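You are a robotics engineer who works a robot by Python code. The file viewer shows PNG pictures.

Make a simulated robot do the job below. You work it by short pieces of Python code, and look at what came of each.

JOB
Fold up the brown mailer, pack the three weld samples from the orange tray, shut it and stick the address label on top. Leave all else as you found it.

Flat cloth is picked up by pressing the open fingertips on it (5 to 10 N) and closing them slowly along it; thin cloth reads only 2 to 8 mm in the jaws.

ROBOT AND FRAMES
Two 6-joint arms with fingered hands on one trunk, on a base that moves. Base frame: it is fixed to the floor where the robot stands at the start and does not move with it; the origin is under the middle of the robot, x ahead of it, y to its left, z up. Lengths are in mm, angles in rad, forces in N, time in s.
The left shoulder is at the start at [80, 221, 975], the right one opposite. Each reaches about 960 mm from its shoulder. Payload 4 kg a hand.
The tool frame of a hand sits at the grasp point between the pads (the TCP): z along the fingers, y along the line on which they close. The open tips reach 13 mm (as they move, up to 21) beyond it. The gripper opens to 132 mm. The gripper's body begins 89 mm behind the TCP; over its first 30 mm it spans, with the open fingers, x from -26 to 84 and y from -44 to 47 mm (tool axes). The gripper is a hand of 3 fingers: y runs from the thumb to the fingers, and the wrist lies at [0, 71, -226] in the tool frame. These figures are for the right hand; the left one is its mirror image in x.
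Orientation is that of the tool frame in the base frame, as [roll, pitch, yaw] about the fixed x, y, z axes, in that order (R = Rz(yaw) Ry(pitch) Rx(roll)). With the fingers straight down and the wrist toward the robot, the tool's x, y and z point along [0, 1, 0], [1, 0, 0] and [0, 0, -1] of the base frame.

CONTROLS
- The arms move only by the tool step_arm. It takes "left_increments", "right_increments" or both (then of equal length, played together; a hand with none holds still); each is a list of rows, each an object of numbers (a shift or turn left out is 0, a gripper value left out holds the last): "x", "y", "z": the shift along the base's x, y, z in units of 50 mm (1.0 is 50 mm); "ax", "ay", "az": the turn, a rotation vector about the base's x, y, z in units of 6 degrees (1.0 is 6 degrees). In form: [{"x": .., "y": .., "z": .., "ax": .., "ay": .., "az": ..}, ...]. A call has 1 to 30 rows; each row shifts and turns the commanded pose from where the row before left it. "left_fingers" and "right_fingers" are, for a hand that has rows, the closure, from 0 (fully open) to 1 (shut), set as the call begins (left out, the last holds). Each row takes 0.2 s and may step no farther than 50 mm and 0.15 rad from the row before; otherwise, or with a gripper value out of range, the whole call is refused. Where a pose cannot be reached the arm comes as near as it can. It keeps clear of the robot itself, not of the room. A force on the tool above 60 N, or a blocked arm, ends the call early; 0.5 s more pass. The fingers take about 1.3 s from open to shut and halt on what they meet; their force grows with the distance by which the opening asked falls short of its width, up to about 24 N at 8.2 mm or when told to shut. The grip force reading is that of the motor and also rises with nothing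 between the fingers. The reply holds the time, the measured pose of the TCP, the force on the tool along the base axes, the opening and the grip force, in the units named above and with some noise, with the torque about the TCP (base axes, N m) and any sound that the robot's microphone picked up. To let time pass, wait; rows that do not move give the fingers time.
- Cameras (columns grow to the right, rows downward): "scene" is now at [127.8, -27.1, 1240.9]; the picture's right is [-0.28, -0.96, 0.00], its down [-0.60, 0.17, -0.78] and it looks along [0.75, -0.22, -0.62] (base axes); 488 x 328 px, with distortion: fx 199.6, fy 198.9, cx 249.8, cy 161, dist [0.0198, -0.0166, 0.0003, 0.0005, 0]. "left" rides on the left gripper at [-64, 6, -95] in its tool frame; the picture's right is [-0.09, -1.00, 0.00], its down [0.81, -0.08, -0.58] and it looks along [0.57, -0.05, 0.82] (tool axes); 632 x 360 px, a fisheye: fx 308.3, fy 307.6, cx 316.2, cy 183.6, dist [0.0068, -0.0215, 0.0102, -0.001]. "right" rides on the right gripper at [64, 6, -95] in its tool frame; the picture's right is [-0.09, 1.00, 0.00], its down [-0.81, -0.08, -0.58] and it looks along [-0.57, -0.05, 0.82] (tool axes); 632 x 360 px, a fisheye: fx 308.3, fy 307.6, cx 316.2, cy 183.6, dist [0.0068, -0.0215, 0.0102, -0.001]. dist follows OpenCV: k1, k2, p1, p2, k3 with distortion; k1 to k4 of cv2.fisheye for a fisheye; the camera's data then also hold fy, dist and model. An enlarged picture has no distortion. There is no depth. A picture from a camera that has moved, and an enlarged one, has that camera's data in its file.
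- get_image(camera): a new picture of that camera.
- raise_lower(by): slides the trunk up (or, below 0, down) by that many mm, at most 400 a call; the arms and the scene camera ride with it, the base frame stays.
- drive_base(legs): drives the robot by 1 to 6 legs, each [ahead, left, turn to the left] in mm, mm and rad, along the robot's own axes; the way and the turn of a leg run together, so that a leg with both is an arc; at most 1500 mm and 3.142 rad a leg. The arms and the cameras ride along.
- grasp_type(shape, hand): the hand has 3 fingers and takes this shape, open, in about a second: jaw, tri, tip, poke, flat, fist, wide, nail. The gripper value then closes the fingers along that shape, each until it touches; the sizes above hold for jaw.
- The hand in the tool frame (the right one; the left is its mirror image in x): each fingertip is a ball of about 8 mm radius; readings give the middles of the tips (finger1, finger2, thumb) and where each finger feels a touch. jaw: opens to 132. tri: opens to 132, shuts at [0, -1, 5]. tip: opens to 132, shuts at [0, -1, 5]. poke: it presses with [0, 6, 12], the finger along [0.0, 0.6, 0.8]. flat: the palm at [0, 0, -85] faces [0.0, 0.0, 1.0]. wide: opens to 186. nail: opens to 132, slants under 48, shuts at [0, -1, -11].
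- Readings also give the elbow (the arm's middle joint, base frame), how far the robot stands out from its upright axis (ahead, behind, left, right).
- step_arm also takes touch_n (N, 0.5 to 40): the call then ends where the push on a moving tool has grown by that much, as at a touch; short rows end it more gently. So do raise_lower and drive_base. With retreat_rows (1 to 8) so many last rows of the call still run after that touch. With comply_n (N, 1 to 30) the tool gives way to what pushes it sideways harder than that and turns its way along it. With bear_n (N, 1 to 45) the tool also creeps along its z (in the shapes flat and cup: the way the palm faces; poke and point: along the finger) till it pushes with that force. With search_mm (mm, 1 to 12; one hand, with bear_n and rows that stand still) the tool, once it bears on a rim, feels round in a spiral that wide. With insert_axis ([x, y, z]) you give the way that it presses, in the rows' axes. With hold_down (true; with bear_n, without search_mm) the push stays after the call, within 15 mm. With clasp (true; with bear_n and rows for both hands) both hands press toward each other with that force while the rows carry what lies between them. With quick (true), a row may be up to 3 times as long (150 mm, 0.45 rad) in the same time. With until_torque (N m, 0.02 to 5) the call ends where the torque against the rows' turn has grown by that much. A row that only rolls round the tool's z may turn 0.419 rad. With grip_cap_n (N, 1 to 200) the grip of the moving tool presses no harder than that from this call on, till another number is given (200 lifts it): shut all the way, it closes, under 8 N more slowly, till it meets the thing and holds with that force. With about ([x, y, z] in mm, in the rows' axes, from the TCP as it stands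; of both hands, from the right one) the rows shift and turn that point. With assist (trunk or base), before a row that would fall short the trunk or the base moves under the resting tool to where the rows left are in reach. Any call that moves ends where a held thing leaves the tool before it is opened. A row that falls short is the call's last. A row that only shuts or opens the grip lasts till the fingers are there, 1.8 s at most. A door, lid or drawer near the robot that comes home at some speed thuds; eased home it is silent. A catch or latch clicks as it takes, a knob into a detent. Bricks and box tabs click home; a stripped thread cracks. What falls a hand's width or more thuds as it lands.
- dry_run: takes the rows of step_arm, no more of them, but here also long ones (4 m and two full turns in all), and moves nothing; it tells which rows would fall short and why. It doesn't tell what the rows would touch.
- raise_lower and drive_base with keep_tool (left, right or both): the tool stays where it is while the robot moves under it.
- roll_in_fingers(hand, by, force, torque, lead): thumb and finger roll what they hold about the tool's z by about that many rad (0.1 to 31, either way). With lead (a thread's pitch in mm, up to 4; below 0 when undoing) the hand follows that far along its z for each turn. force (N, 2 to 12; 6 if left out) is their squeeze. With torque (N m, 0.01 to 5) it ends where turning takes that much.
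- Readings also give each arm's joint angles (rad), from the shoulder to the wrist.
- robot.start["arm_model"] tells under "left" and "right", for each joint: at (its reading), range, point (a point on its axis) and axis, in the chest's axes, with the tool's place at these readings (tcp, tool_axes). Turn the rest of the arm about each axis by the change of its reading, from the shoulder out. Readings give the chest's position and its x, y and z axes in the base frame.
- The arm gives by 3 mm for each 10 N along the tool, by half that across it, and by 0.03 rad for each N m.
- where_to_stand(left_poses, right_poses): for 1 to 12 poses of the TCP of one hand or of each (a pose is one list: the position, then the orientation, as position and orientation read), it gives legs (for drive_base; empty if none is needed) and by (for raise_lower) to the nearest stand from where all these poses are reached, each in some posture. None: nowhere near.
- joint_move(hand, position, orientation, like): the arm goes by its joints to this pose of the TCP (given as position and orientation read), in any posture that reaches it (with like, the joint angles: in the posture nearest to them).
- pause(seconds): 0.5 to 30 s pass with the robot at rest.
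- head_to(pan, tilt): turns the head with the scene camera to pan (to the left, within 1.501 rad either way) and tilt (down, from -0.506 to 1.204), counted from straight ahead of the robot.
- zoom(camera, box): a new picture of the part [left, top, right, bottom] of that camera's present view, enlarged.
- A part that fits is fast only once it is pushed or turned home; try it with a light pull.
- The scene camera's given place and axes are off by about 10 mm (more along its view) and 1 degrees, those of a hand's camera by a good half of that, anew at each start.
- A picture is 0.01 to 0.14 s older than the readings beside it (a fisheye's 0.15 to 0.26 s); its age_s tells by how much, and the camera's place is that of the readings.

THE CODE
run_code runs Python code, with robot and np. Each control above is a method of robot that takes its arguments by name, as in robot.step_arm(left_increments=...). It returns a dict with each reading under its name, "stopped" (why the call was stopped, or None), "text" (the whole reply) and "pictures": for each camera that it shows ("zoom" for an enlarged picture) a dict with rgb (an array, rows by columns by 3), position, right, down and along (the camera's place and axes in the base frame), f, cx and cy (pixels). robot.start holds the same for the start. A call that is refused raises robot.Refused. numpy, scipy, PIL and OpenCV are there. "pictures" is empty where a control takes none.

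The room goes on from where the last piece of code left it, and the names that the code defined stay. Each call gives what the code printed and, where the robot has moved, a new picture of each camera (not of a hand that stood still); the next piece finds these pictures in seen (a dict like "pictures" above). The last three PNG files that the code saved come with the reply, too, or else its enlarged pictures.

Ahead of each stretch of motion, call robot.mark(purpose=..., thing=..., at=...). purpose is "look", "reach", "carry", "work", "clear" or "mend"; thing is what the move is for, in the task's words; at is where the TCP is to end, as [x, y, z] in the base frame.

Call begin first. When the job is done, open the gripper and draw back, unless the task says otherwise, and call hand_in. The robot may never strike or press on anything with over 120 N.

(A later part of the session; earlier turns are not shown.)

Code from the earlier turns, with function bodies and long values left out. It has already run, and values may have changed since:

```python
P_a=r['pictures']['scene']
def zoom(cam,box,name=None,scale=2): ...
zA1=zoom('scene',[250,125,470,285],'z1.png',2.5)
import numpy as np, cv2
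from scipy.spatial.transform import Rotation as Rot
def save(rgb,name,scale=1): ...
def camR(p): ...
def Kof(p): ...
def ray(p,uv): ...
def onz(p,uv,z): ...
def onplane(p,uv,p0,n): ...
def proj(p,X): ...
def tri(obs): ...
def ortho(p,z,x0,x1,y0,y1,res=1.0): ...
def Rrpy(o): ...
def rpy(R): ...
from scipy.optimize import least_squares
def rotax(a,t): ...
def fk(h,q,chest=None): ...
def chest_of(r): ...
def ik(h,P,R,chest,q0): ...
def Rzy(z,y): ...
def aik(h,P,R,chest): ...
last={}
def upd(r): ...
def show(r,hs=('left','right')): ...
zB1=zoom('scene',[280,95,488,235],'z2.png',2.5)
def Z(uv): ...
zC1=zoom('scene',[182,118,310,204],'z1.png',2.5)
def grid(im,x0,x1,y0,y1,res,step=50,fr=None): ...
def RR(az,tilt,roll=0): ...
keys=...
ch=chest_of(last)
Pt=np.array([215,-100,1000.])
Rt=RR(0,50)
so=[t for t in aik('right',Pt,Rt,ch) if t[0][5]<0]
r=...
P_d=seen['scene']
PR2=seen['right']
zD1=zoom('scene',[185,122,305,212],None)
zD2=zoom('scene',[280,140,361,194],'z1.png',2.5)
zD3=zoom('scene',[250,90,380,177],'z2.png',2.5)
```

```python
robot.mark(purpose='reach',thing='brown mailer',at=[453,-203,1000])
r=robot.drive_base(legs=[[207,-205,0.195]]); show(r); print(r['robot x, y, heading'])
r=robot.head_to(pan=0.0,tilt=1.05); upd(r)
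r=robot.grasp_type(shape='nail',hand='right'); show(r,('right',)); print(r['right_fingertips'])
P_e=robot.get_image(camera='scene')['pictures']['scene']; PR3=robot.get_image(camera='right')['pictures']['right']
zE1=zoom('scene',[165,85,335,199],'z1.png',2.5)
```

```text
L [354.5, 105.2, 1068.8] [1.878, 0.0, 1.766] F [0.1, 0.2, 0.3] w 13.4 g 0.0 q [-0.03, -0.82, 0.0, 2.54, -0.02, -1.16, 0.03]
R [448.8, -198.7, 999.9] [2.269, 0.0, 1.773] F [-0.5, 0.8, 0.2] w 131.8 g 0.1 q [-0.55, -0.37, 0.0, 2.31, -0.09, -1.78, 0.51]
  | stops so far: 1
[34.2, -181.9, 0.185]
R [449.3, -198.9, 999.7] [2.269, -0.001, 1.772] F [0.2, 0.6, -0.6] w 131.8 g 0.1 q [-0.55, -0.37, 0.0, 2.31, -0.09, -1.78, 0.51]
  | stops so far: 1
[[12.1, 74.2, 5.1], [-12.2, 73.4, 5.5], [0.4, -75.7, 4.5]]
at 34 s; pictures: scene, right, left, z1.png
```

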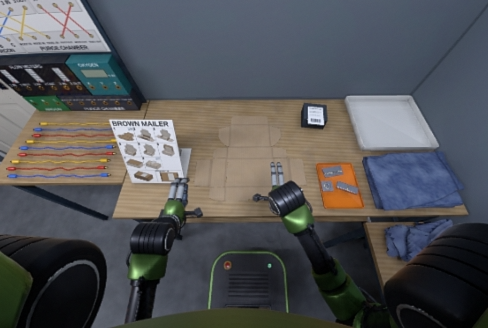

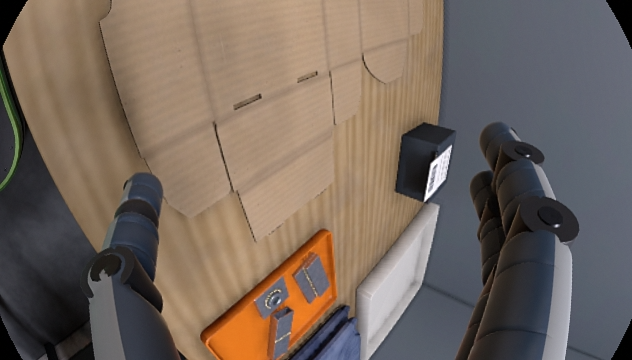

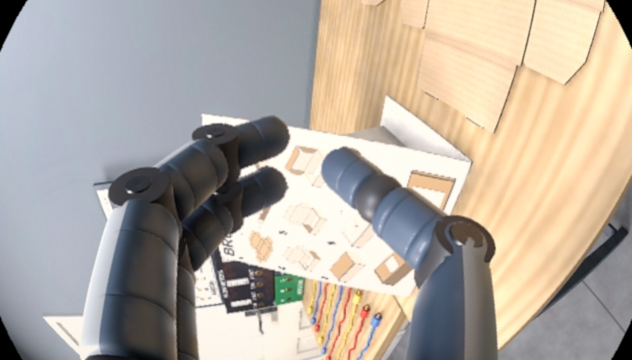

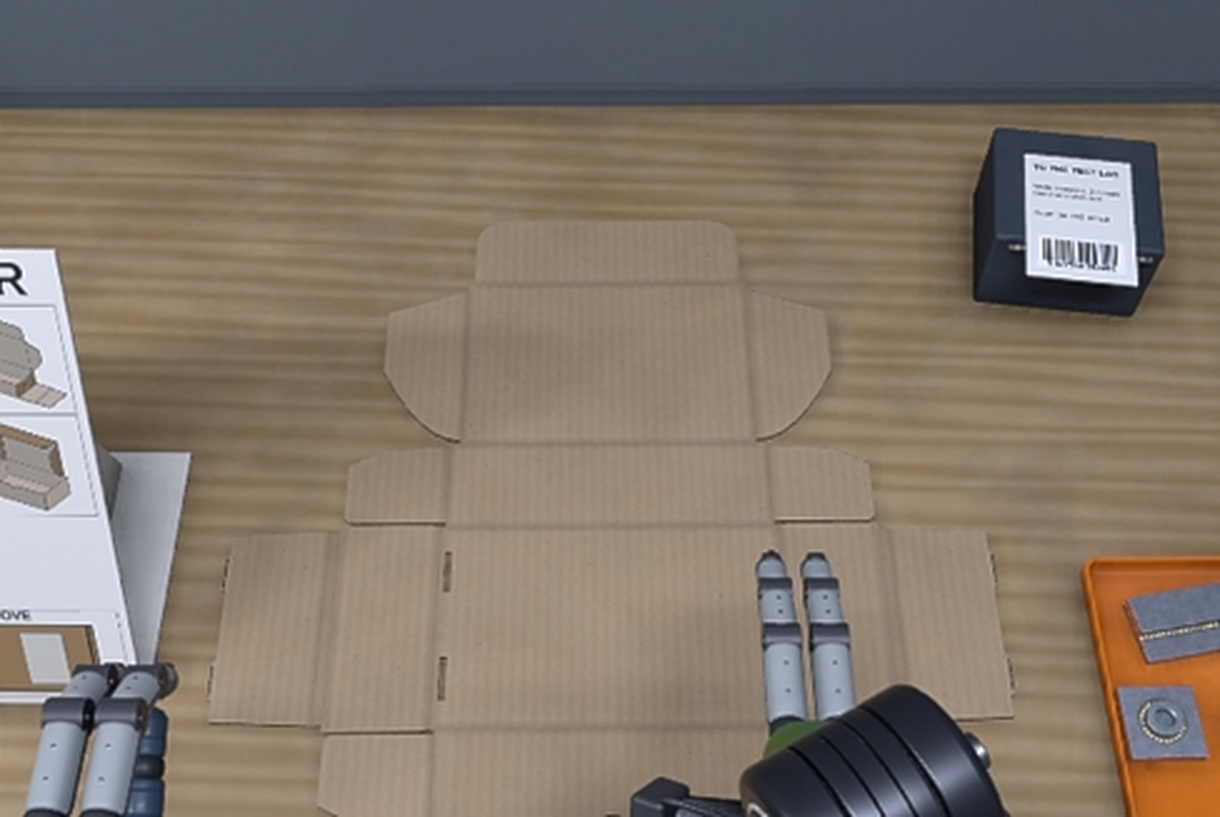

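```python
PL3=robot.get_image(camera='left')['pictures']['left']
zE2=zoom('scene',[175,105,325,215],None)
zR3=zoom('right',[80,-40,440,260],None) if False else zoom('right',[80,0,440,260],None)
zL3=zoom('left',[360,0,632,160],None)
save(zR3['rgb'],'z1.png',1.5); save(zL3['rgb'],'z2.png',1.5)
TH=np.radians(11.3); U=np.array([np.cos(TH),np.sin(TH),0]); V=np.array([-np.sin(TH),np.cos(TH),0]); O=np.array([545.,-82,862])
def orthoB(p,w,u0,u1,v0,v1,res=0.5):
    us=np.arange(u1,u0,-res); vs=np.arange(v1,v0,-res)
    Vv,Uu=np.meshgrid(vs,us); P=O+Uu.reshape(-1,1)*U+Vv.reshape(-1,1)*V+np.array([0,0,w])
    uv=proj(p,P).astype(np.float32); c=(P-np.array(p['position']))@np.array(p['along']); uv[c<1]=-100
    return cv2.remap(np.asarray(p['rgb']).astype(np.uint8),uv[:,0].reshape(Uu.shape),uv[:,1].reshape(Uu.shape),cv2.INTER_CUBIC)
save(grid(orthoB(zD1,1,-200,400,-300,300,0.5),-200,400,-300,300,0.5),'o1.png')
```

```text
at 34 s; pictures: z1.png, z2.png, o1.png
```

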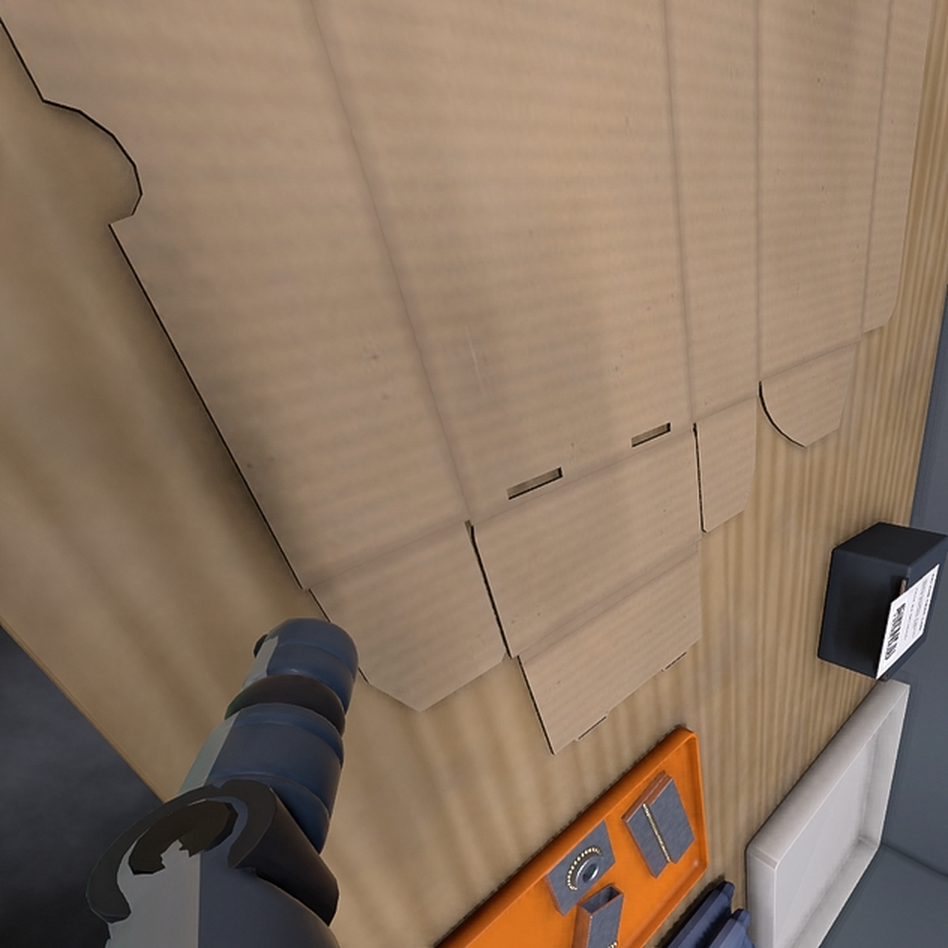

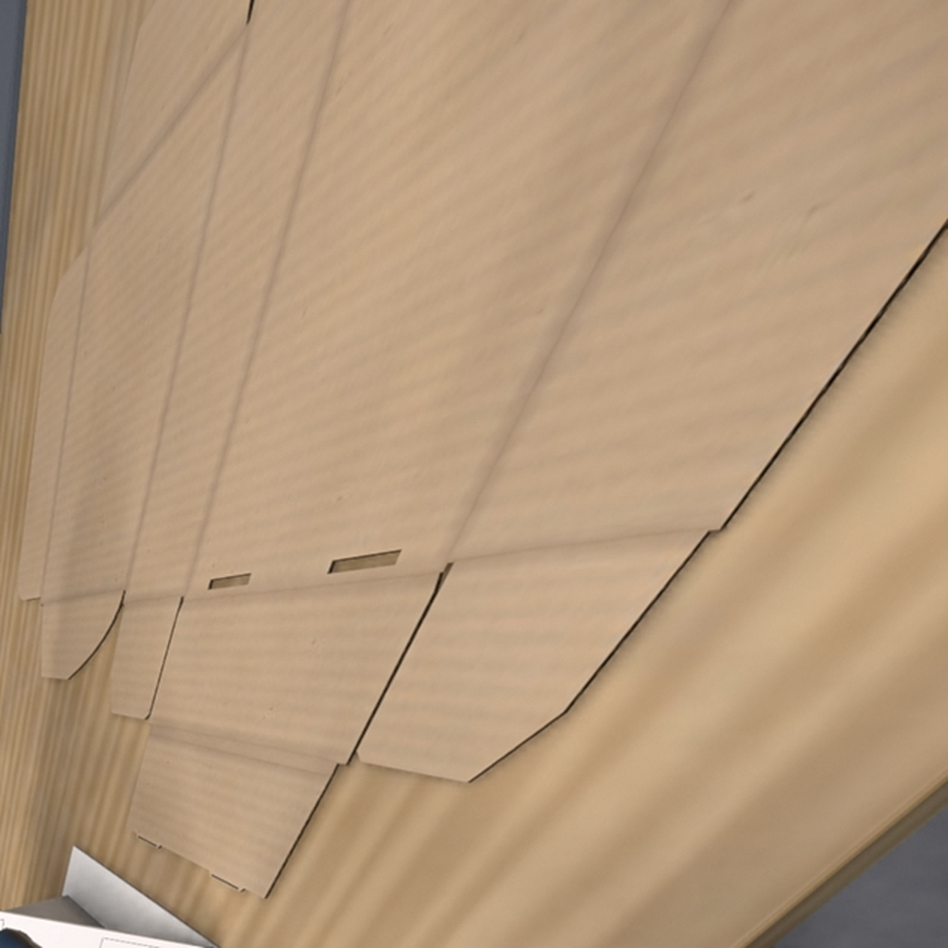

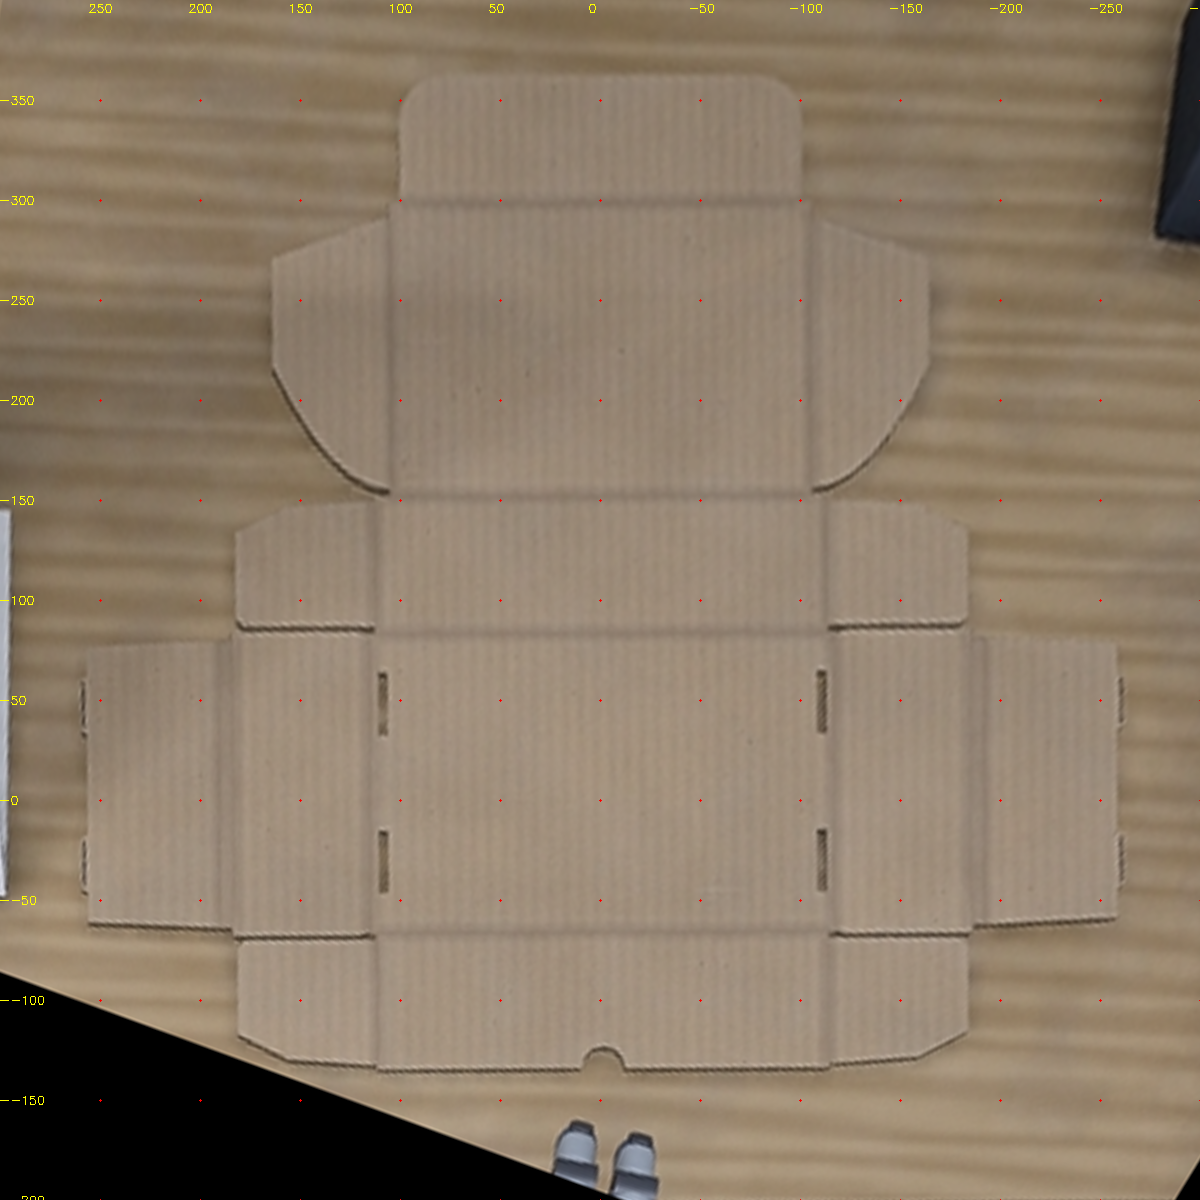

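```python
def ZZ(uv,s): return (np.array(uv,float)+0.5)/s-0.5
OBS=[]  # (cam, picture, name, uv, sigma_px)
def add(cam,p,s,d,sig=0.6):
    for k,uv in d.items(): OBS.append((cam,p,k,ZZ(uv,s),sig))
add('scene',zC1,2.5,dict(NL=(670,691),NR=(714,677),FL=(464,755),FR=(907,617),EL1=(307,771),EL2=(369,777),ER1=(1018,549),ER2=(987,582),SLf=(410,582),SLb=(370,466),SRf=(818,463),SRb=(760,359),ILf=(123,718),ILb=(73,507),IRf=(1094,430),DLf=(199,277),DLb=(181,214),DRf=(736,150),DRb=(706,91)))
add('scene',zE1,2.5,dict(SLf=(442,678),SLb=(448,571),ILf=(209,721),ILb=(231,535),IRf=(1014,717),IRb=(987,532),DLf=(384,373),DLb=(388,314),DRf=(832,371),DRb=(827,312),EL1=(318,806)))
add('scene',zA1,2.5,dict(NL=(713,728),NR=(778,744),FL=(429,662),EL1=(256,585),EL2=(315,626),SLf=(427,461),SLb=(419,345),SRb=(883,425),ILf=(109,447),ILb=(152,268),DLf=(323,158),DLb=(326,117),DRf=(870,236),DRb=(838,183)))
add('scene',zB1,2.5,dict(NL=(568,616),NR=(622,626),FL=(329,574),FR=(885,666),EL1=(177,524),EL2=(230,552),SLf=(319,442),SLb=(307,361),SRf=(780,510),SRb=(723,417),ILf=(36,434),ILb=(56,304),IRb=(1004,426),DLf=(205,218),DLb=(205,187),DRf=(722,280),DRb=(696,239)))
add('right',zR3,1.5,dict(NL=(44,99),NR=(110,225),FR=(302,588),ER1=(419,712),ER2=(366,680),SRf=(535,483),SRb=(651,435),IRf=(555,754),IRb=(700,641),DRf=(805,446),DRb=(838,427)),0.9)
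add('left',zL3,1.5,dict(FL=(721,529),EL1=(468,781),EL2=(564,712),SLf=(365,561),SLb=(230,581),ILf=(265,897),ILb=(131,831),DLf=(66,679),DLb=(43,676)),0.9)
add('right',PR2,1,dict(NL=(324,62),NR=(326,80),SRf=(380,110),SRb=(404,90),IRf=(378,190),ER1=(356,179)),0.8)
CAL={c:np.zeros(6) for c in ('scene','left','right')}
def corr(p,cam,c=None,e=None):
    c=CAL[cam] if c is None else c
    if e is not None: c=c+e
    R=camR(p); R2=R@Rot.from_rotvec(c[3:]).as_matrix(); q=dict(p)
    q['position']=np.array(p['position'])+R@c[:3]; q['right'],q['down'],q['along']=R2.T
    return q
FIX={}
RRt=Rrpy(last['right_orientation']); FIX['rthumb']=np.array(last['right_position'])+RRt@np.array(last['right_fingertips'][2])
FIX['rf1']=np.array(last['right_position'])+RRt@np.array(last['right_fingertips'][0])
FIX['rf2']=np.array(last['right_position'])+RRt@np.array(last['right_fingertips'][1])
RLt=Rrpy(last['left_orientation'])
for i,k in enumerate(('lf1','lf2','lthumb')): FIX[k]=np.array(last['left_position'])+RLt@np.array(last['left_fingertips'][i])
im=cv2.resize(PR3['rgb'].astype(np.uint8),None,fx=2,fy=2,interpolation=cv2.INTER_CUBIC); im2=cv2.resize(PL3['rgb'].astype(np.uint8),None,fx=2,fy=2,interpolation=cv2.INTER_CUBIC)
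def ball(im,p,X,r,s,col=(255,255,0)):
    d=np.array(X)-p['position']; d/=np.linalg.norm(d); a=np.cross(d,[0.3,0.2,1]); a/=np.linalg.norm(a); b=np.cross(d,a); t=np.linspace(0,6.283,24)
    uv=(proj(p,X+r*(np.outer(np.cos(t),a)+np.outer(np.sin(t),b)))+0.5)*s-0.5
    cv2.polylines(im,[np.round(uv).astype(np.int32)],True,col,1)
for k in ('rthumb','rf1','rf2'): ball(im,PR3,FIX[k],8,2)
for k in ('lthumb','lf1','lf2'): ball(im2,PL3,FIX[k],8,2)
save(np.vstack([im[150:550],im2[150:550]]),'o1.png')
im=cv2.resize(zE1['rgb'].astype(np.uint8),None,fx=2.5,fy=2.5,interpolation=cv2.INTER_CUBIC)
for k in FIX: ball(im,zE1,FIX[k],8,2.5)
save(im[450:],'o2.png')
def BA(zprior=None):
    names=sorted({o[2] for o in OBS if o[2] not in FIX}); pics=[]
    for o in OBS:
        if not any(o[1] is p for p,_ in pics): pics.append((o[1],o[0]))
    X0=[]
    for n in names:
        o=[o for o in OBS if o[2]==n][0]; X0.append(onz(o[1],o[3],863)[0])
    cams=['scene','left','right']; sg={'scene':[7,7,12,.017,.017,.017],'left':[4,4,7,.01,.01,.01],'right':[4,4,7,.01,.01,.01]}
    se=np.array([.5,.5,.5,.0012,.0012,.0012])
    grp=[[o for o in OBS if o[1] is p] for p,_ in pics]
    def un(x): return {c:x[6*i:6*i+6]*sg[c] for i,c in enumerate(cams)},x[18:18+6*len(pics)].reshape(-1,6)*se,dict(zip(names,x[18+6*len(pics):].reshape(-1,3)))
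    def f(x):
        C,E,X=un(x); X.update(FIX); r=[x[:18+6*len(pics)]]
        for (p,c),e,g in zip(pics,E,grp):
            r.append(((proj(corr(p,c,C[c],e),[X[o[2]] for o in g])-np.array([o[3] for o in g]))/np.array([[o[4]] for o in g])).ravel())
        s=[X[n][2] for n in ('SLf','SLb','SRf','SRb')]; r.append((np.array(s)-(np.mean(s) if zprior is None else zprior))/0.3)
        return np.concatenate(r)
    s=least_squares(f,np.r_[np.zeros(18+6*len(pics)),np.ravel(X0)],loss='soft_l1',f_scale=2)
    C,E,X=un(s.x); print('rms',np.sqrt(np.mean(s.fun**2)))
    return C,E,X
C,E,X=BA()
for c in C: print(c,C[c][:3].round(1),np.degrees(C[c][3:]).round(2))
for n in X: print(n,np.round([(X[n]-O)@U,(X[n]-O)@V,X[n][2]],1))
```

```text
rms 0.6378516612945191
scene [4.  4.  5.4] [-0.26 -0.16 -0.93]
left [ 2.3  2.1 -5.6] [-0.81  0.21 -0.07]
right [ 0.9 -2.3 -0.9] [ 0.76  0.5  -0.46]
DLb [256.2 166.7 857.9]
DLf [200.6 166.2 859.8]
DRb [ 261.1 -159.1  860.3]
DRf [ 206.5 -159.   859.3]
EL1 [-124.5  178.   854.1]
EL2 [-136.2  152.9  853.1]
ER1 [-116.9 -186.9  854.1]
ER2 [-130.  -162.3  852.8]
FL [-141.4  109.   855.6]
FR [-137.1 -116.1  856.8]
ILb [ 64.  257.2 854.3]
ILf [-69.  253.4 852.9]
IRb [  74.4 -257.3  857.6]
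IRf [ -59.8 -259.6  855.2]
NL [-138.7    6.6  854.1]
NR [-138.1  -15.8  853.2]
SLb [ 39.  108.2 856.3]
SLf [-39.6 106.8 856.3]
SRb [  43.8 -111.   856.4]
SRf [ -34.4 -112.1  856.3]
at 34 s; pictures: o1.png, o2.png
```

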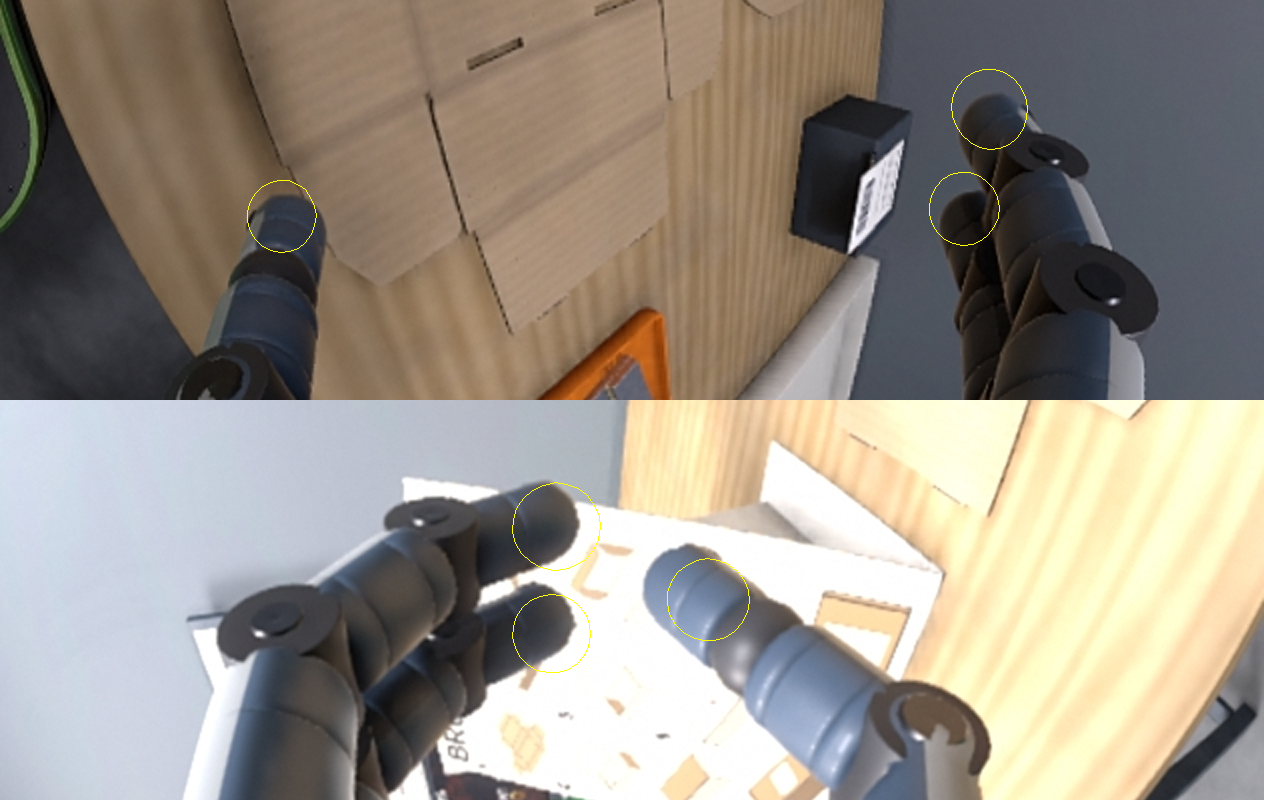

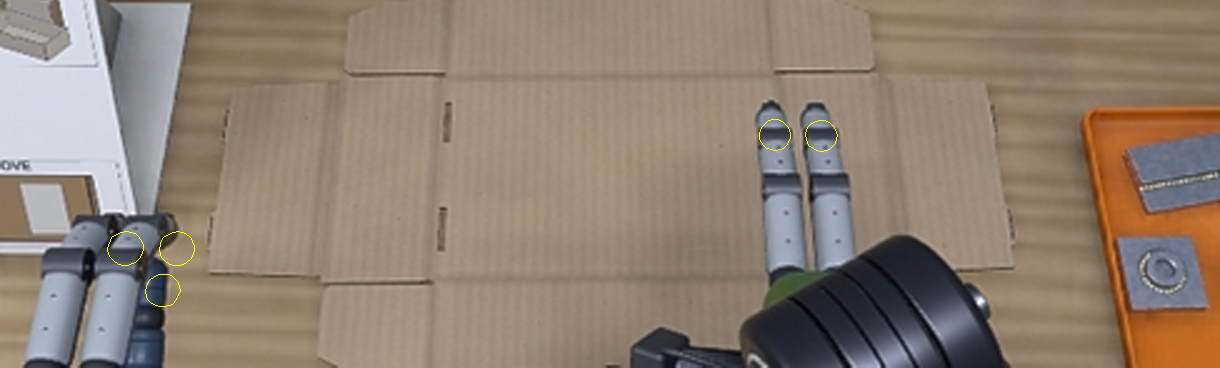

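```python
add('scene',zE1,2.5,dict(rf1=(769,567),rf2=(816,569)),1.0)
add('right',PR3,2,dict(rthumb=(287,378)),3.0)
PLANAR=set(o[2] for o in OBS if o[2] not in FIX)
def BA(zprior=None):
    names=sorted({o[2] for o in OBS if o[2] not in FIX}); pics=[]
    for o in OBS:
        if not any(o[1] is p for p,_ in pics): pics.append((o[1],o[0]))
    X0=[]
    for n in names:
        o=[o for o in OBS if o[2]==n][0]; X0.append(onz(o[1],o[3],860)[0])
    cams=['scene','left','right']; sg={'scene':[7,7,12,.017,.017,.017],'left':[4,4,7,.01,.01,.01],'right':[4,4,7,.01,.01,.01]}
    se=np.array([.7,.7,.7,.002,.002,.002])
    grp=[[o for o in OBS if o[1] is p] for p,_ in pics]
    def un(x): return {c:x[6*i:6*i+6]*sg[c] for i,c in enumerate(cams)},x[18:18+6*len(pics)].reshape(-1,6)*se,dict(zip(names,x[18+6*len(pics):].reshape(-1,3)))
    def f(x):
        C,E,X=un(x); X.update(FIX); r=[x[:18+6*len(pics)]]
        for (p,c),e,g in zip(pics,E,grp):
            r.append(((proj(corr(p,c,C[c],e),[X[o[2]] for o in g])-np.array([o[3] for o in g]))/np.array([[o[4]] for o in g])).ravel())
        s=[X[n][2] for n in PLANAR]; r.append((np.array(s)-(np.mean(s) if zprior is None else zprior))/0.7)
        return np.concatenate(r)
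    s=least_squares(f,np.r_[np.zeros(18+6*len(pics)),np.ravel(X0)],loss='soft_l1',f_scale=2)
    C,E,X=un(s.x); print('rms',np.sqrt(np.mean(s.fun**2)))
    for (p,c),e in zip(pics,E): print('   ',c,e[:3].round(1),np.degrees(e[3:]).round(2))
    return C,E,X
def setframe(X):
    global O,U,V,TH
    O=np.mean([X[n] for n in ('SLf','SLb','SRf','SRb')],0)
    d=sum(X[a]-X[b] for a,b in (('SLf','SRf'),('SLb','SRb'),('ILf','IRf'),('ILb','IRb'),('DLf','DRf'),('FL','FR')))
    TH=np.arctan2(-d[0],d[1]); U=np.array([np.cos(TH),np.sin(TH),0]); V=np.array([-np.sin(TH),np.cos(TH),0])
C,E,X=BA(); CAL.update(C); setframe(X); print(O,np.degrees(TH))
for c in C: print(c,C[c][:3].round(1),np.degrees(C[c][3:]).round(2))
for n in X: print(n,np.round([(X[n]-O)@U,(X[n]-O)@V,X[n][2]],1))
```

```text
rms 0.6138447597153929
    scene [ 0.1  0.  -0.2] [ 0.03  0.04 -0.05]
    scene [0.  0.1 0.1] [-0.05  0.01 -0.05]
    scene [-0.2 -0.1  0.2] [0.03 0.   0.07]
    scene [ 0.1 -0.  -0.1] [-0.01 -0.05  0.02]
    right [-0.8  0.5  0.3] [-0.13 -0.22  0.03]
    left [ 0.1  0.1 -0.1] [-0.02  0.01  0.01]
    right [ 0.9 -0.6 -0.3] [ 0.16  0.24 -0.05]
    right [-0.1 -0.  -0.1] [ 0.   -0.01  0.  ]
[546.1119966  -84.96704775 853.17694449] 11.98239947701068
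scene [4.2 1.8 5.2] [-0.56 -0.09 -0.5 ]
left [ 2.2  2.  -5.5] [-0.55  0.39  0.36]
right [-0.1 -2.4 -1.5] [ 0.45  0.03 -0.51]
DLb [258.8 164.4 853.2]
DLf [205.2 164.7 853.5]
DRb [ 258.8 -163.2  853.3]
DRf [ 203.2 -161.8  853.2]
EL1 [-124.   182.6  853.1]
EL2 [-136.8  157.7  852.9]
ER1 [-123.9 -182.   853.1]
ER2 [-136.9 -156.6  853. ]
FL [-141.7  113.5  853.3]
FR [-141.9 -111.8  853.6]
ILb [ 65.7 258.4 853. ]
ILf [-67.9 256.8 852.8]
IRb [  67.9 -257.2  853. ]
IRf [ -67.8 -256.3  853.1]
NL [-141.9   11.5  853.1]
NR [-141.8  -10.8  852.5]
SLb [ 39.3 109.5 853.1]
SLf [-39.3 109.5 853.2]
SRb [  38.8 -109.5  853.4]
SRf [ -38.8 -109.5  853. ]
at 34 s; pictures: none, as the robot has not moved
```

```python
def gridB(im,u0,u1,v0,v1,res,step=20):
    im=im.copy()
    for x in range(int(np.ceil(u0/step)*step),int(u1),step):
        r_=int(round((u1-x)/res)); cv2.putText(im,str(x),(2,r_+4),0,0.4,(255,255,0),1)
        for y in range(int(np.ceil(v0/step)*step),int(v1),step):
            cv2.circle(im,(int(round((v1-y)/res)),r_),1,(255,0,0),-1)
    for y in range(int(np.ceil(v0/step)*step),int(v1),step):
        cv2.putText(im,str(y),(int(round((v1-y)/res))-12,12),0,0.35,(255,255,0),1)
    return im
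def om(p,cam,w,u0,u1,v0,v1,res,step=20): return gridB(orthoB(corr(p,cam),w,u0,u1,v0,v1,res),u0,u1,v0,v1,res,step)
save(om(zR3,'right',0,-160,160,-280,20,0.28),'o1.png')
save(om(zE2,'scene',0,40,370,-200,200,0.33),'o2.png')
z=zoom('right',[100,150,190,240],'z1.png',1.3)
```

```text
at 34 s; pictures: o1.png, o2.png, z1.png
```

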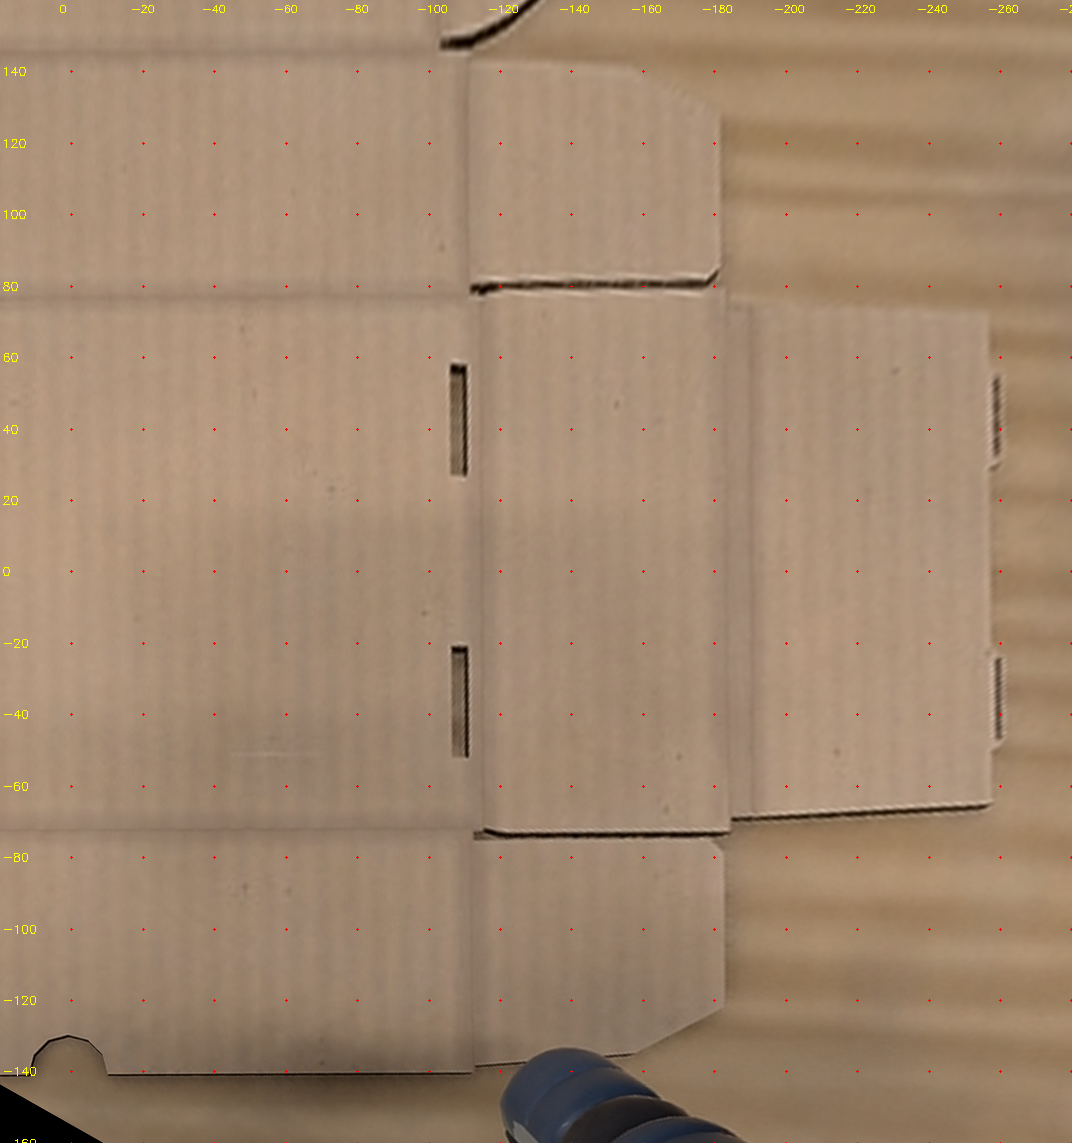

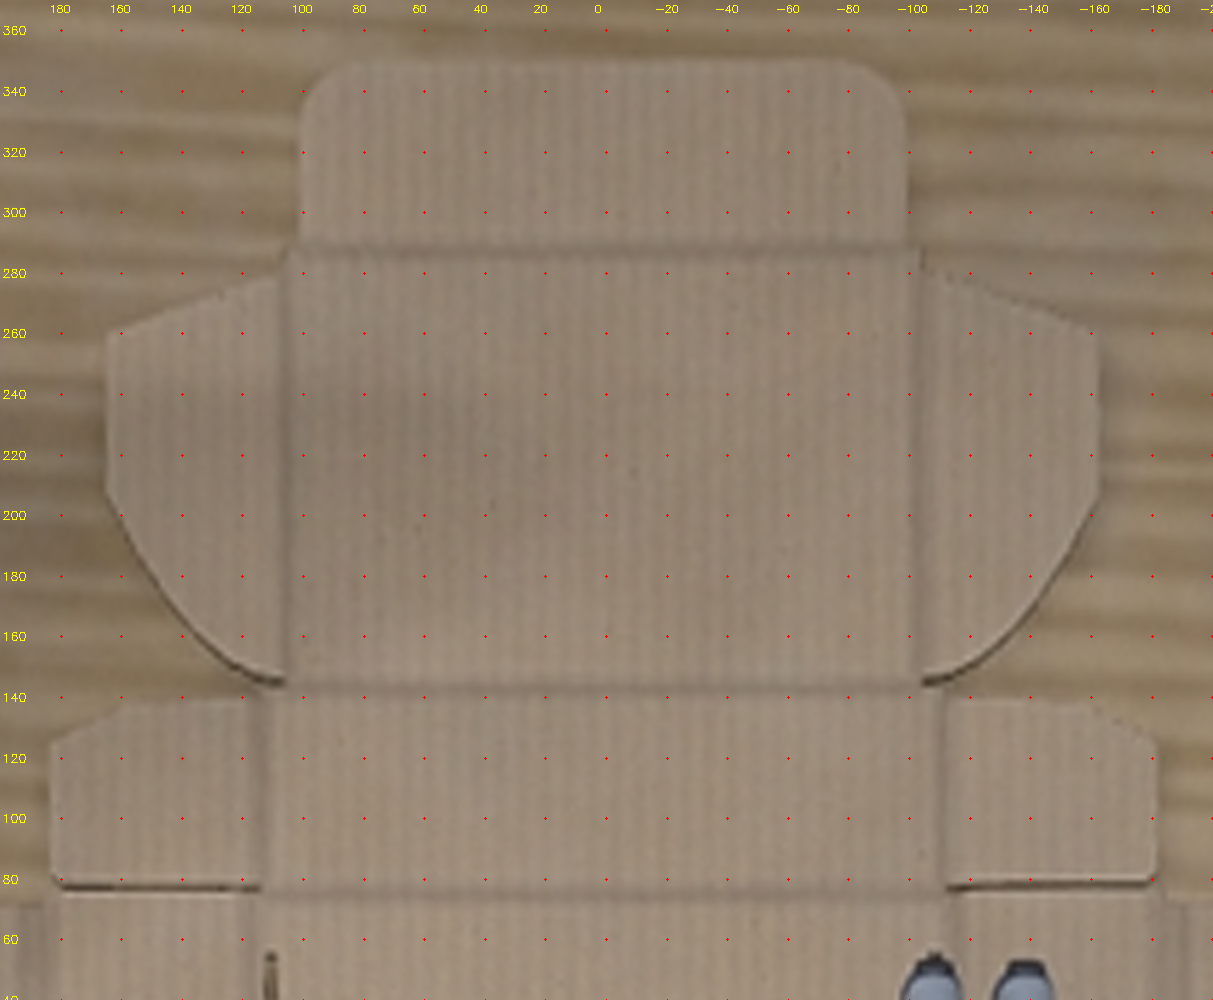

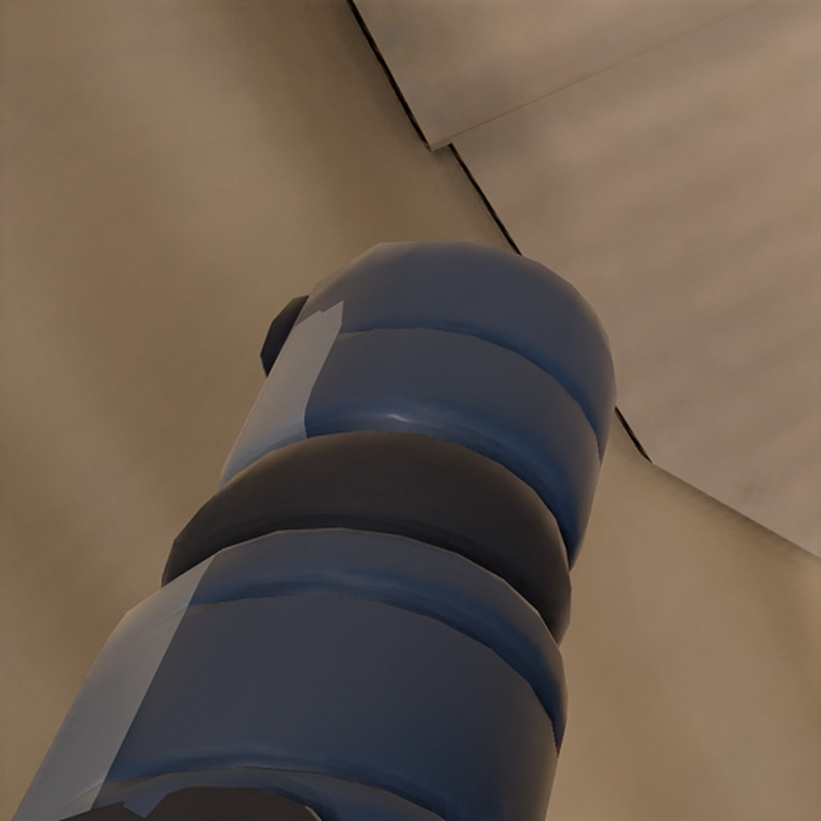

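```python
def toB(P): P=np.array(P,float); return np.stack([(P-O)@U,(P-O)@V,P[...,2]-O[2]],-1)
def toW(b): b=np.array(b,float); return O+b[...,0:1]*U+b[...,1:2]*V+b[...,2:3]*np.array([0,0,1.])
def RBW(): return np.c_[U,V,[0,0,1]]
cE1=corr(zE1,'scene'); cPe=corr(P_e,'scene'); cPd=corr(P_d,'scene'); cPa=corr(P_a,'scene')
print('card top R',toB(tri([(cE1,Z((53,251))),(cPa,(263.5,82))])[0]).round(0))
print('card foot',toB(onz(cE1,Z([(190,454),(157,660)]),852)).round(0), toB(onz(cPa,[(246.5,205.5),(162.5,188)],852)).round(0))
cD2=corr(zD2,'scene'); cD3=corr(zD3,'scene')
print('tray rim',toB(onz(cD2,Z([(222,255),(590,150),(935,565),(520,705)]),865)).round(0))
for nm,a,b in [('label FL',(1028,276),(254,367)),('label FR',(1138,285),(367,352)),('label BL',(1024,154),(207,261)),('label BR',(1130,163),(311,245))]:
    x,e=tri([(cE1,Z(a)),(cD3,Z(b))]); print(nm,toB(x).round(1),np.round(e,1))
print('table front',toB(onz(cPe,[(113,217),(467,214)],852)).round(0),'back',toB(onz(cE1,Z([(100,108),(1100,105)]),852)).round(0))
print('robot',toB([*last['robot x, y, heading'][:2],0]).round(0))
lib3=r'''
from scipy.spatial.transform import Slerp
def poseB(h):
    return toB(last[h+'_position']), RBW().T@Rrpy(last[h+'_orientation'])
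def tipsB(h):
    p,R=poseB(h); return np.array([p+R@np.array(t) for t in last[h+'_fingertips']])
def interp(start,wps,step=35.,astep=0.13,n=None):
    """wps: list of (p,R[,nrows]) in B; returns list of poses"""
    out=[]; p0,R0=start
    for w in wps:
        p1=np.array(w[0],float); R1=R0 if w[1] is None else w[1]
        rv=Rot.from_matrix(R1@R0.T).as_rotvec()
        k=max(1,int(np.ceil(np.linalg.norm(p1-p0)/step-1e-6)),int(np.ceil(np.linalg.norm(rv)/astep-1e-6)),w[2] if len(w)>2 else 1)
        for i in range(1,k+1): out.append((p0+(p1-p0)*i/k,Rot.from_rotvec(rv*i/k).as_matrix()@R0))
        p0,R0=p1,R1
    return out
def rows_of(start,poses):
    p0,R0=start; rows=[]; M=RBW()
    for p,R in poses:
        d=M@(p-p0)/50; a=np.degrees(M@Rot.from_matrix(R@R0.T).as_rotvec())/6
        rows.append(dict(x=float(d[0]),y=float(d[1]),z=float(d[2]),ax=float(a[0]),ay=float(a[1]),az=float(a[2]))); p0,R0=p,R
    return rows
def chestB():
    c,A=chest_of(last); return toB(c),RBW().T@A
def qB(h,p,R):
    so=[t for t in aik(h,p,R,chestB())]
    if not so: return None,-9
    neg=[t for t in so if abs(t[0][4])<np.pi/2+0.6 and t[0][5]<0.0] or so
    return max(neg,key=lambda t:t[1])
def spheres(h,p,R,w=0,arm=True):
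    s=1 if h=='right' else -1; L=[]; t=w/2+8; k=max(44,t*0.8+14)-10
    for x,sy in ((12,1),(-12,1),(0,-1)):
        pts=np.array([[x,sy*t,5],[x,sy*(0.55*k+0.5*t),-18],[x,sy*k,-50],[x,sy*32,-100]])
        for a,b in zip(pts[:-1],pts[1:]):
            for f in np.linspace(0,1,4,endpoint=False): L.append([*(a+(b-a)*f),8 if a[2]>0 and f==0 else 11])
    for y in (-18,0,18):
        for z in (-112,-130): L.append([0,y,z,29])
    L+=[[s*68,6,-102,22],[s*45,6,-125,16],[0,5,-150,38],[0,26,-172,44],[0,48,-199,46],[0,71,-226,66]]
    L=np.array(L,float); S_=np.c_[p+L[:,:3]@R.T,L[:,3]]
    if arm:
        q,mg=qB(h,p,R)
        if q is not None:
            pts=fk(h,q,chestB())[2]
            S_=np.r_[S_,[[*(pts[5]+(pts[4]-pts[5])*f),46] for f in (.3,.5,.75,1)],[[*pts[3],70]]]
    return S_
def sdist(A,B):
    return (np.linalg.norm(A[:,None,:3]-B[None,:,:3],axis=2)-A[:,3:4]-B[None,:,3]).min()
def quadpts(a,b,c,n=12,m=12):
    a,b,c=map(np.array,(a,b,c)); return np.array([[*(a+(b-a)*i+(c-a)*j),0] for i in np.linspace(0,1,n) for j in np.linspace(0,1,m)])
def check(LP=None,RP=None,wl=None,wr=None,obst=None,verbose=False):
    n=max(len(LP or []),len(RP or [])); res=[]
    wl=last['left_gripper_width'] if wl is None else wl; wr=last['right_gripper_width'] if wr is None else wr
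    for i in range(n):
        l=LP[min(i,len(LP)-1)] if LP else poseB('left'); r=RP[min(i,len(RP)-1)] if RP else poseB('right')
        A=spheres('left',*l,wl); B_=spheres('right',*r,wr); ob=OBST if obst is None else np.r_[OBST,obst]
        res.append([qB('left',*l)[1]*100,qB('right',*r)[1]*100,sdist(A,B_),sdist(A,ob),sdist(B_,ob),(A[:,2]-A[:,3]).min(),(B_[:,2]-B_[:,3]).min()])
    res=np.array(res)
    if verbose: print(res.round(0).astype(int))
    print('min: jointL %d jointR %d | hands %d | obstL %d obstR %d | lowL %d lowR %d'%tuple(res.min(0)), 'at',res.argmin(0).tolist(),'of',n)
    return res
CMD={}
def cur(h): return CMD[h] if h in CMD else poseB(h)
def showB(r,hs=('left','right')):
    upd(r)
    if r.get('stopped'): print('STOPPED:',r['stopped'])
    for h in hs:
        p,R=poseB(h); F=RBW().T@np.array(r[h+'_contact_force'])
        print(h[0].upper(),p.round(1).tolist(),'z',R[:,2].round(2).tolist(),'y',R[:,1].round(2).tolist(),'F',F.round(1).tolist(),'w',r[h+'_gripper_width'],'g',r[h+'_grasp_force'],'tips',tipsB(h).round(1).tolist())
    known=('clock','left_position','left_orientation','left_contact_force','left_ft_torque','left_gripper_width','left_grasp_force','left_shape','left_fingertips','left_joint','left_elbow','right_position','right_orientation','right_contact_force','right_ft_torque','right_gripper_width','right_grasp_force','right_shape','right_fingertips','right_joint','right_elbow','trunk travel','robot x','stands out','chest','head pan','stops so far','left joints allow','right joints allow')
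    for l in r['text'].split('\n'):
        if not l.startswith(known): print('  |',l)
def play(LP=None,RP=None,lf=None,rf=None,still=0,quiet=False,**kw):
    n=max(len(LP or []),len(RP or [])); rows={}
    for h,P in (('left',LP),('right',RP)):
        if P: rows[h]=rows_of(cur(h),P)+[{} for _ in range(n-len(P)+still)]
    n+=still; r=None
    for i in range(0,n,30):
        a={h+'_increments':v[i:i+30] for h,v in rows.items()}
        if lf is not None: a['left_fingers']=lf
        if rf is not None: a['right_fingers']=rf
        r=robot.step_arm(**a,**kw); upd(r)
        if r['stopped']: break
    for h,P in (('left',LP),('right',RP)):
        if P:
            if r['stopped'] or 'bear_n' in kw or 'comply_n' in kw or np.linalg.norm(poseB(h)[0]-P[-1][0])>6: CMD.pop(h,None)
            else: CMD[h]=P[-1]
    if not quiet or r['stopped']: showB(r,tuple(rows))
    return r
def mark(purpose,thing,b): robot.mark(purpose=purpose,thing=thing,at=[float(x) for x in toW(b).round(1)])
def snap(cam,box=None,name=None,scale=2):
    p=robot.get_image(camera=cam)['pictures'][cam] if box is None else robot.zoom(camera=cam,box=[float(b) for b in box])['pictures']['zoom']
    if name: save(p['rgb'],name,scale)
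    return corr(p,cam)
def look(cam,b,half,name=None,scale=2):
    p=snap(cam); uv=proj(p,toW(b))[0]; H,W=p['rgb'].shape[:2]; hy=half*(0.67 if cam=='scene' else 1)
    box=[max(0,uv[0]-half),max(0,uv[1]-hy),min(W,uv[0]+half),min(H,uv[1]+hy)]
    return snap(cam,box,name,scale)
'''
open('/workdir/lib3.py','w').write(lib3); exec(lib3)
```

```text
card top R [ 94. 297. 262.]
card foot [[137. 297.  -1.]
 [-23. 297.  -1.]] [[-55. 299.  -1.]
 [-51. 540.  -1.]]
tray rim [[  38. -317.   12.]
 [  37. -480.   12.]
 [-177. -481.   12.]
 [-177. -313.   12.]]
label FL [ 242.4 -295.4   62. ] [0.8 0.8]
label FR [ 234.9 -373.8   59.2] [0.5 0.5]
label BL [ 350.6 -308.3   68.5] [1.1 1.1]
label BR [ 345.3 -386.6   65.2] [0.4 0.4]
table front [[-206.  577.   -1.]
 [-206. -924.   -1.]] back [[ 475.  416.   -1.]
 [ 475. -407.   -1.]]
robot [-521.   12. -853.]
at 34 s; pictures: none, as the robot has not moved
```

```python
OBST=np.r_[quadpts((-55,297,0),(94,297,262),(-55,540,0),20,14),quadpts((-55,297,0),(137,297,0),(-55,540,0),8,8),quadpts((-177,-313,14),(38,-315,14),(-177,-481,14),14,10),quadpts((260,-280,65),(375,-285,65),(255,-400,65),8,8)]
THUMB=np.array([0.4,-75.7,4.5])
def at_tip(tip,R,off): return np.array(tip,float)-R@np.array(off)
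RH_L=Rzy([.28,-.22,-.93],[0,1,0]); Rs=RR(0,55)
LP=interp(cur('left'),[((-60,140,170),Rot.from_matrix(Slerp([0,1],Rot.from_matrix([cur('left')[1],RH_L]))(0.6).as_matrix()).as_matrix()),((20,72,70),RH_L),((30,70,30),RH_L,2)],step=30)
RP=interp(cur('right'),[(at_tip((-165,-35,50),Rs,THUMB),Rs,len(LP)-3),(at_tip((-162,-35,25),Rs,THUMB),Rs,3)])
res=check(LP,RP,wl=0,verbose=True)
print(robot.dry_run(left_increments=rows_of(cur('left'),LP),right_increments=rows_of(cur('right'),RP))['text'])
for u,w in ((-135,10),(-110,45),(-75,55),(-45,50)):
    check([((30,70,13),RH_L)],[(at_tip((u-8,-35,w),Rs,THUMB),Rs)],wl=0)
```

```text
[[  4  23 131 178 227 185  76]
 [  5  25 117 171 230 182  74]
 [  7  26 107 165 233 179  71]
 [  9  27 102 161 236 176  69]
 [ 12  28 102 158 239 171  66]
 [ 16  30 103 156 243 167  63]
 [ 20  31  94 154 246 163  61]
 [ 25  32  90 155 249 159  58]
 [ 24  33  89 157 252 155  56]
 [ 29  34  88 155 256 138  53]
 [ 34  35  93 156 259 120  51]
 [ 40  36  90 156 263 103  48]
 [ 46  37  84 137 266  86  46]
 [ 53  39  80 114 270  69  43]
 [ 60  41  85  92 269  52  35]
 [ 64  43  86  83 268  32  27]
 [ 68  46  88  74 267  12  18]]
min: jointL 3 jointR 23 | hands 80 | obstL 73 obstR 227 | lowL 12 lowR 18 at [0, 0, 13, 16, 0, 16, 16] of 17
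every row is in reach
left fingertips at the last pose, as now bent (base frame): [[570.0, 6.0, 879.0], [548.0, 1.0, 872.0], [563.0, -26.0, 883.0]]
right fingertips at the last pose, as now bent (base frame): [[477.0, -124.0, 1001.0], [482.0, -148.0, 1001.0], [395.0, -154.0, 879.0]]
min: jointL 70 jointR 50 | hands 77 | obstL 68 obstR 266 | lowL -4 lowR 3 at [0, 0, 0, 0, 0, 0, 0] of 1
min: jointL 70 jointR 39 | hands 73 | obstL 68 obstR 269 | lowL -4 lowR 38 at [0, 0, 0, 0, 0, 0, 0] of 1
min: jointL 70 jointR 36 | hands 72 | obstL 68 obstR 271 | lowL -4 lowR 48 at [0, 0, 0, 0, 0, 0, 0] of 1
min: jointL 70 jointR 38 | hands 54 | obstL 68 obstR 269 | lowL -4 lowR 43 at [0, 0, 0, 0, 0, 0, 0] of 1
at 34 s; pictures: scene
```

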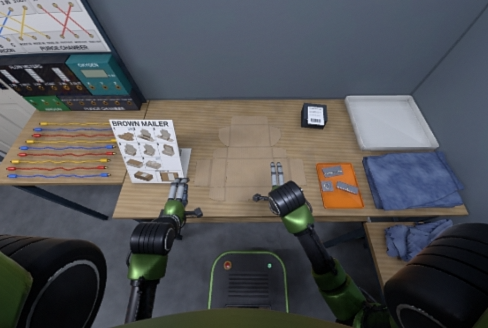

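```python
mark('reach','brown mailer: hold the base, thumb to the front wall',RP[-1][0])
r=play(LP,RP,lf=1.0)
mark('work','brown mailer: hold the base down',(30,70,13))
r=play(LP=interp(cur('left'),[((30,70,5),None)],step=3),touch_n=3)
look('right',(-150,-35,5),70,'z1.png',1.5); look('left',(-150,-35,20),40,'z2.png',1.5)
```

```text
L [29.6, 68.7, 30.9] z [0.28, -0.22, -0.93] y [0.06, 0.98, -0.21] F [-0.1, -0.6, 0.3] w 0.0 g 24.0 tips [[41.9, 68.3, 30.9], [18.6, 69.2, 24.0], [30.3, 67.1, 30.4]]
R [-122.7, -35.9, 89.5] z [0.82, 0.0, -0.58] y [0.58, 0.0, 0.82] F [-0.1, -0.4, 0.5] w 131.8 g 0.1 tips [[-75.8, -23.8, 147.2], [-75.9, -48.1, 146.3], [-162.7, -35.5, 25.1]]
STOPPED: stopped in row 8 (left hand): the force on the tool changed by as much as was asked; the commanded pose now lies on the row's line, as far along as the tool got
L [29.8, 70.5, 16.8] z [0.28, -0.22, -0.94] y [0.07, 0.97, -0.21] F [0.4, -0.2, 0.1] w 0.0 g 24.4 tips [[42.1, 70.1, 16.8], [18.8, 71.0, 9.9], [30.4, 68.9, 16.3]]
  | stopped in row 8 (left hand): the force on the tool changed by as much as was asked; the commanded pose now lies on the row's line, as far along as the tool got
at 41 s; pictures: scene, right, left, z1.png, z2.png
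```

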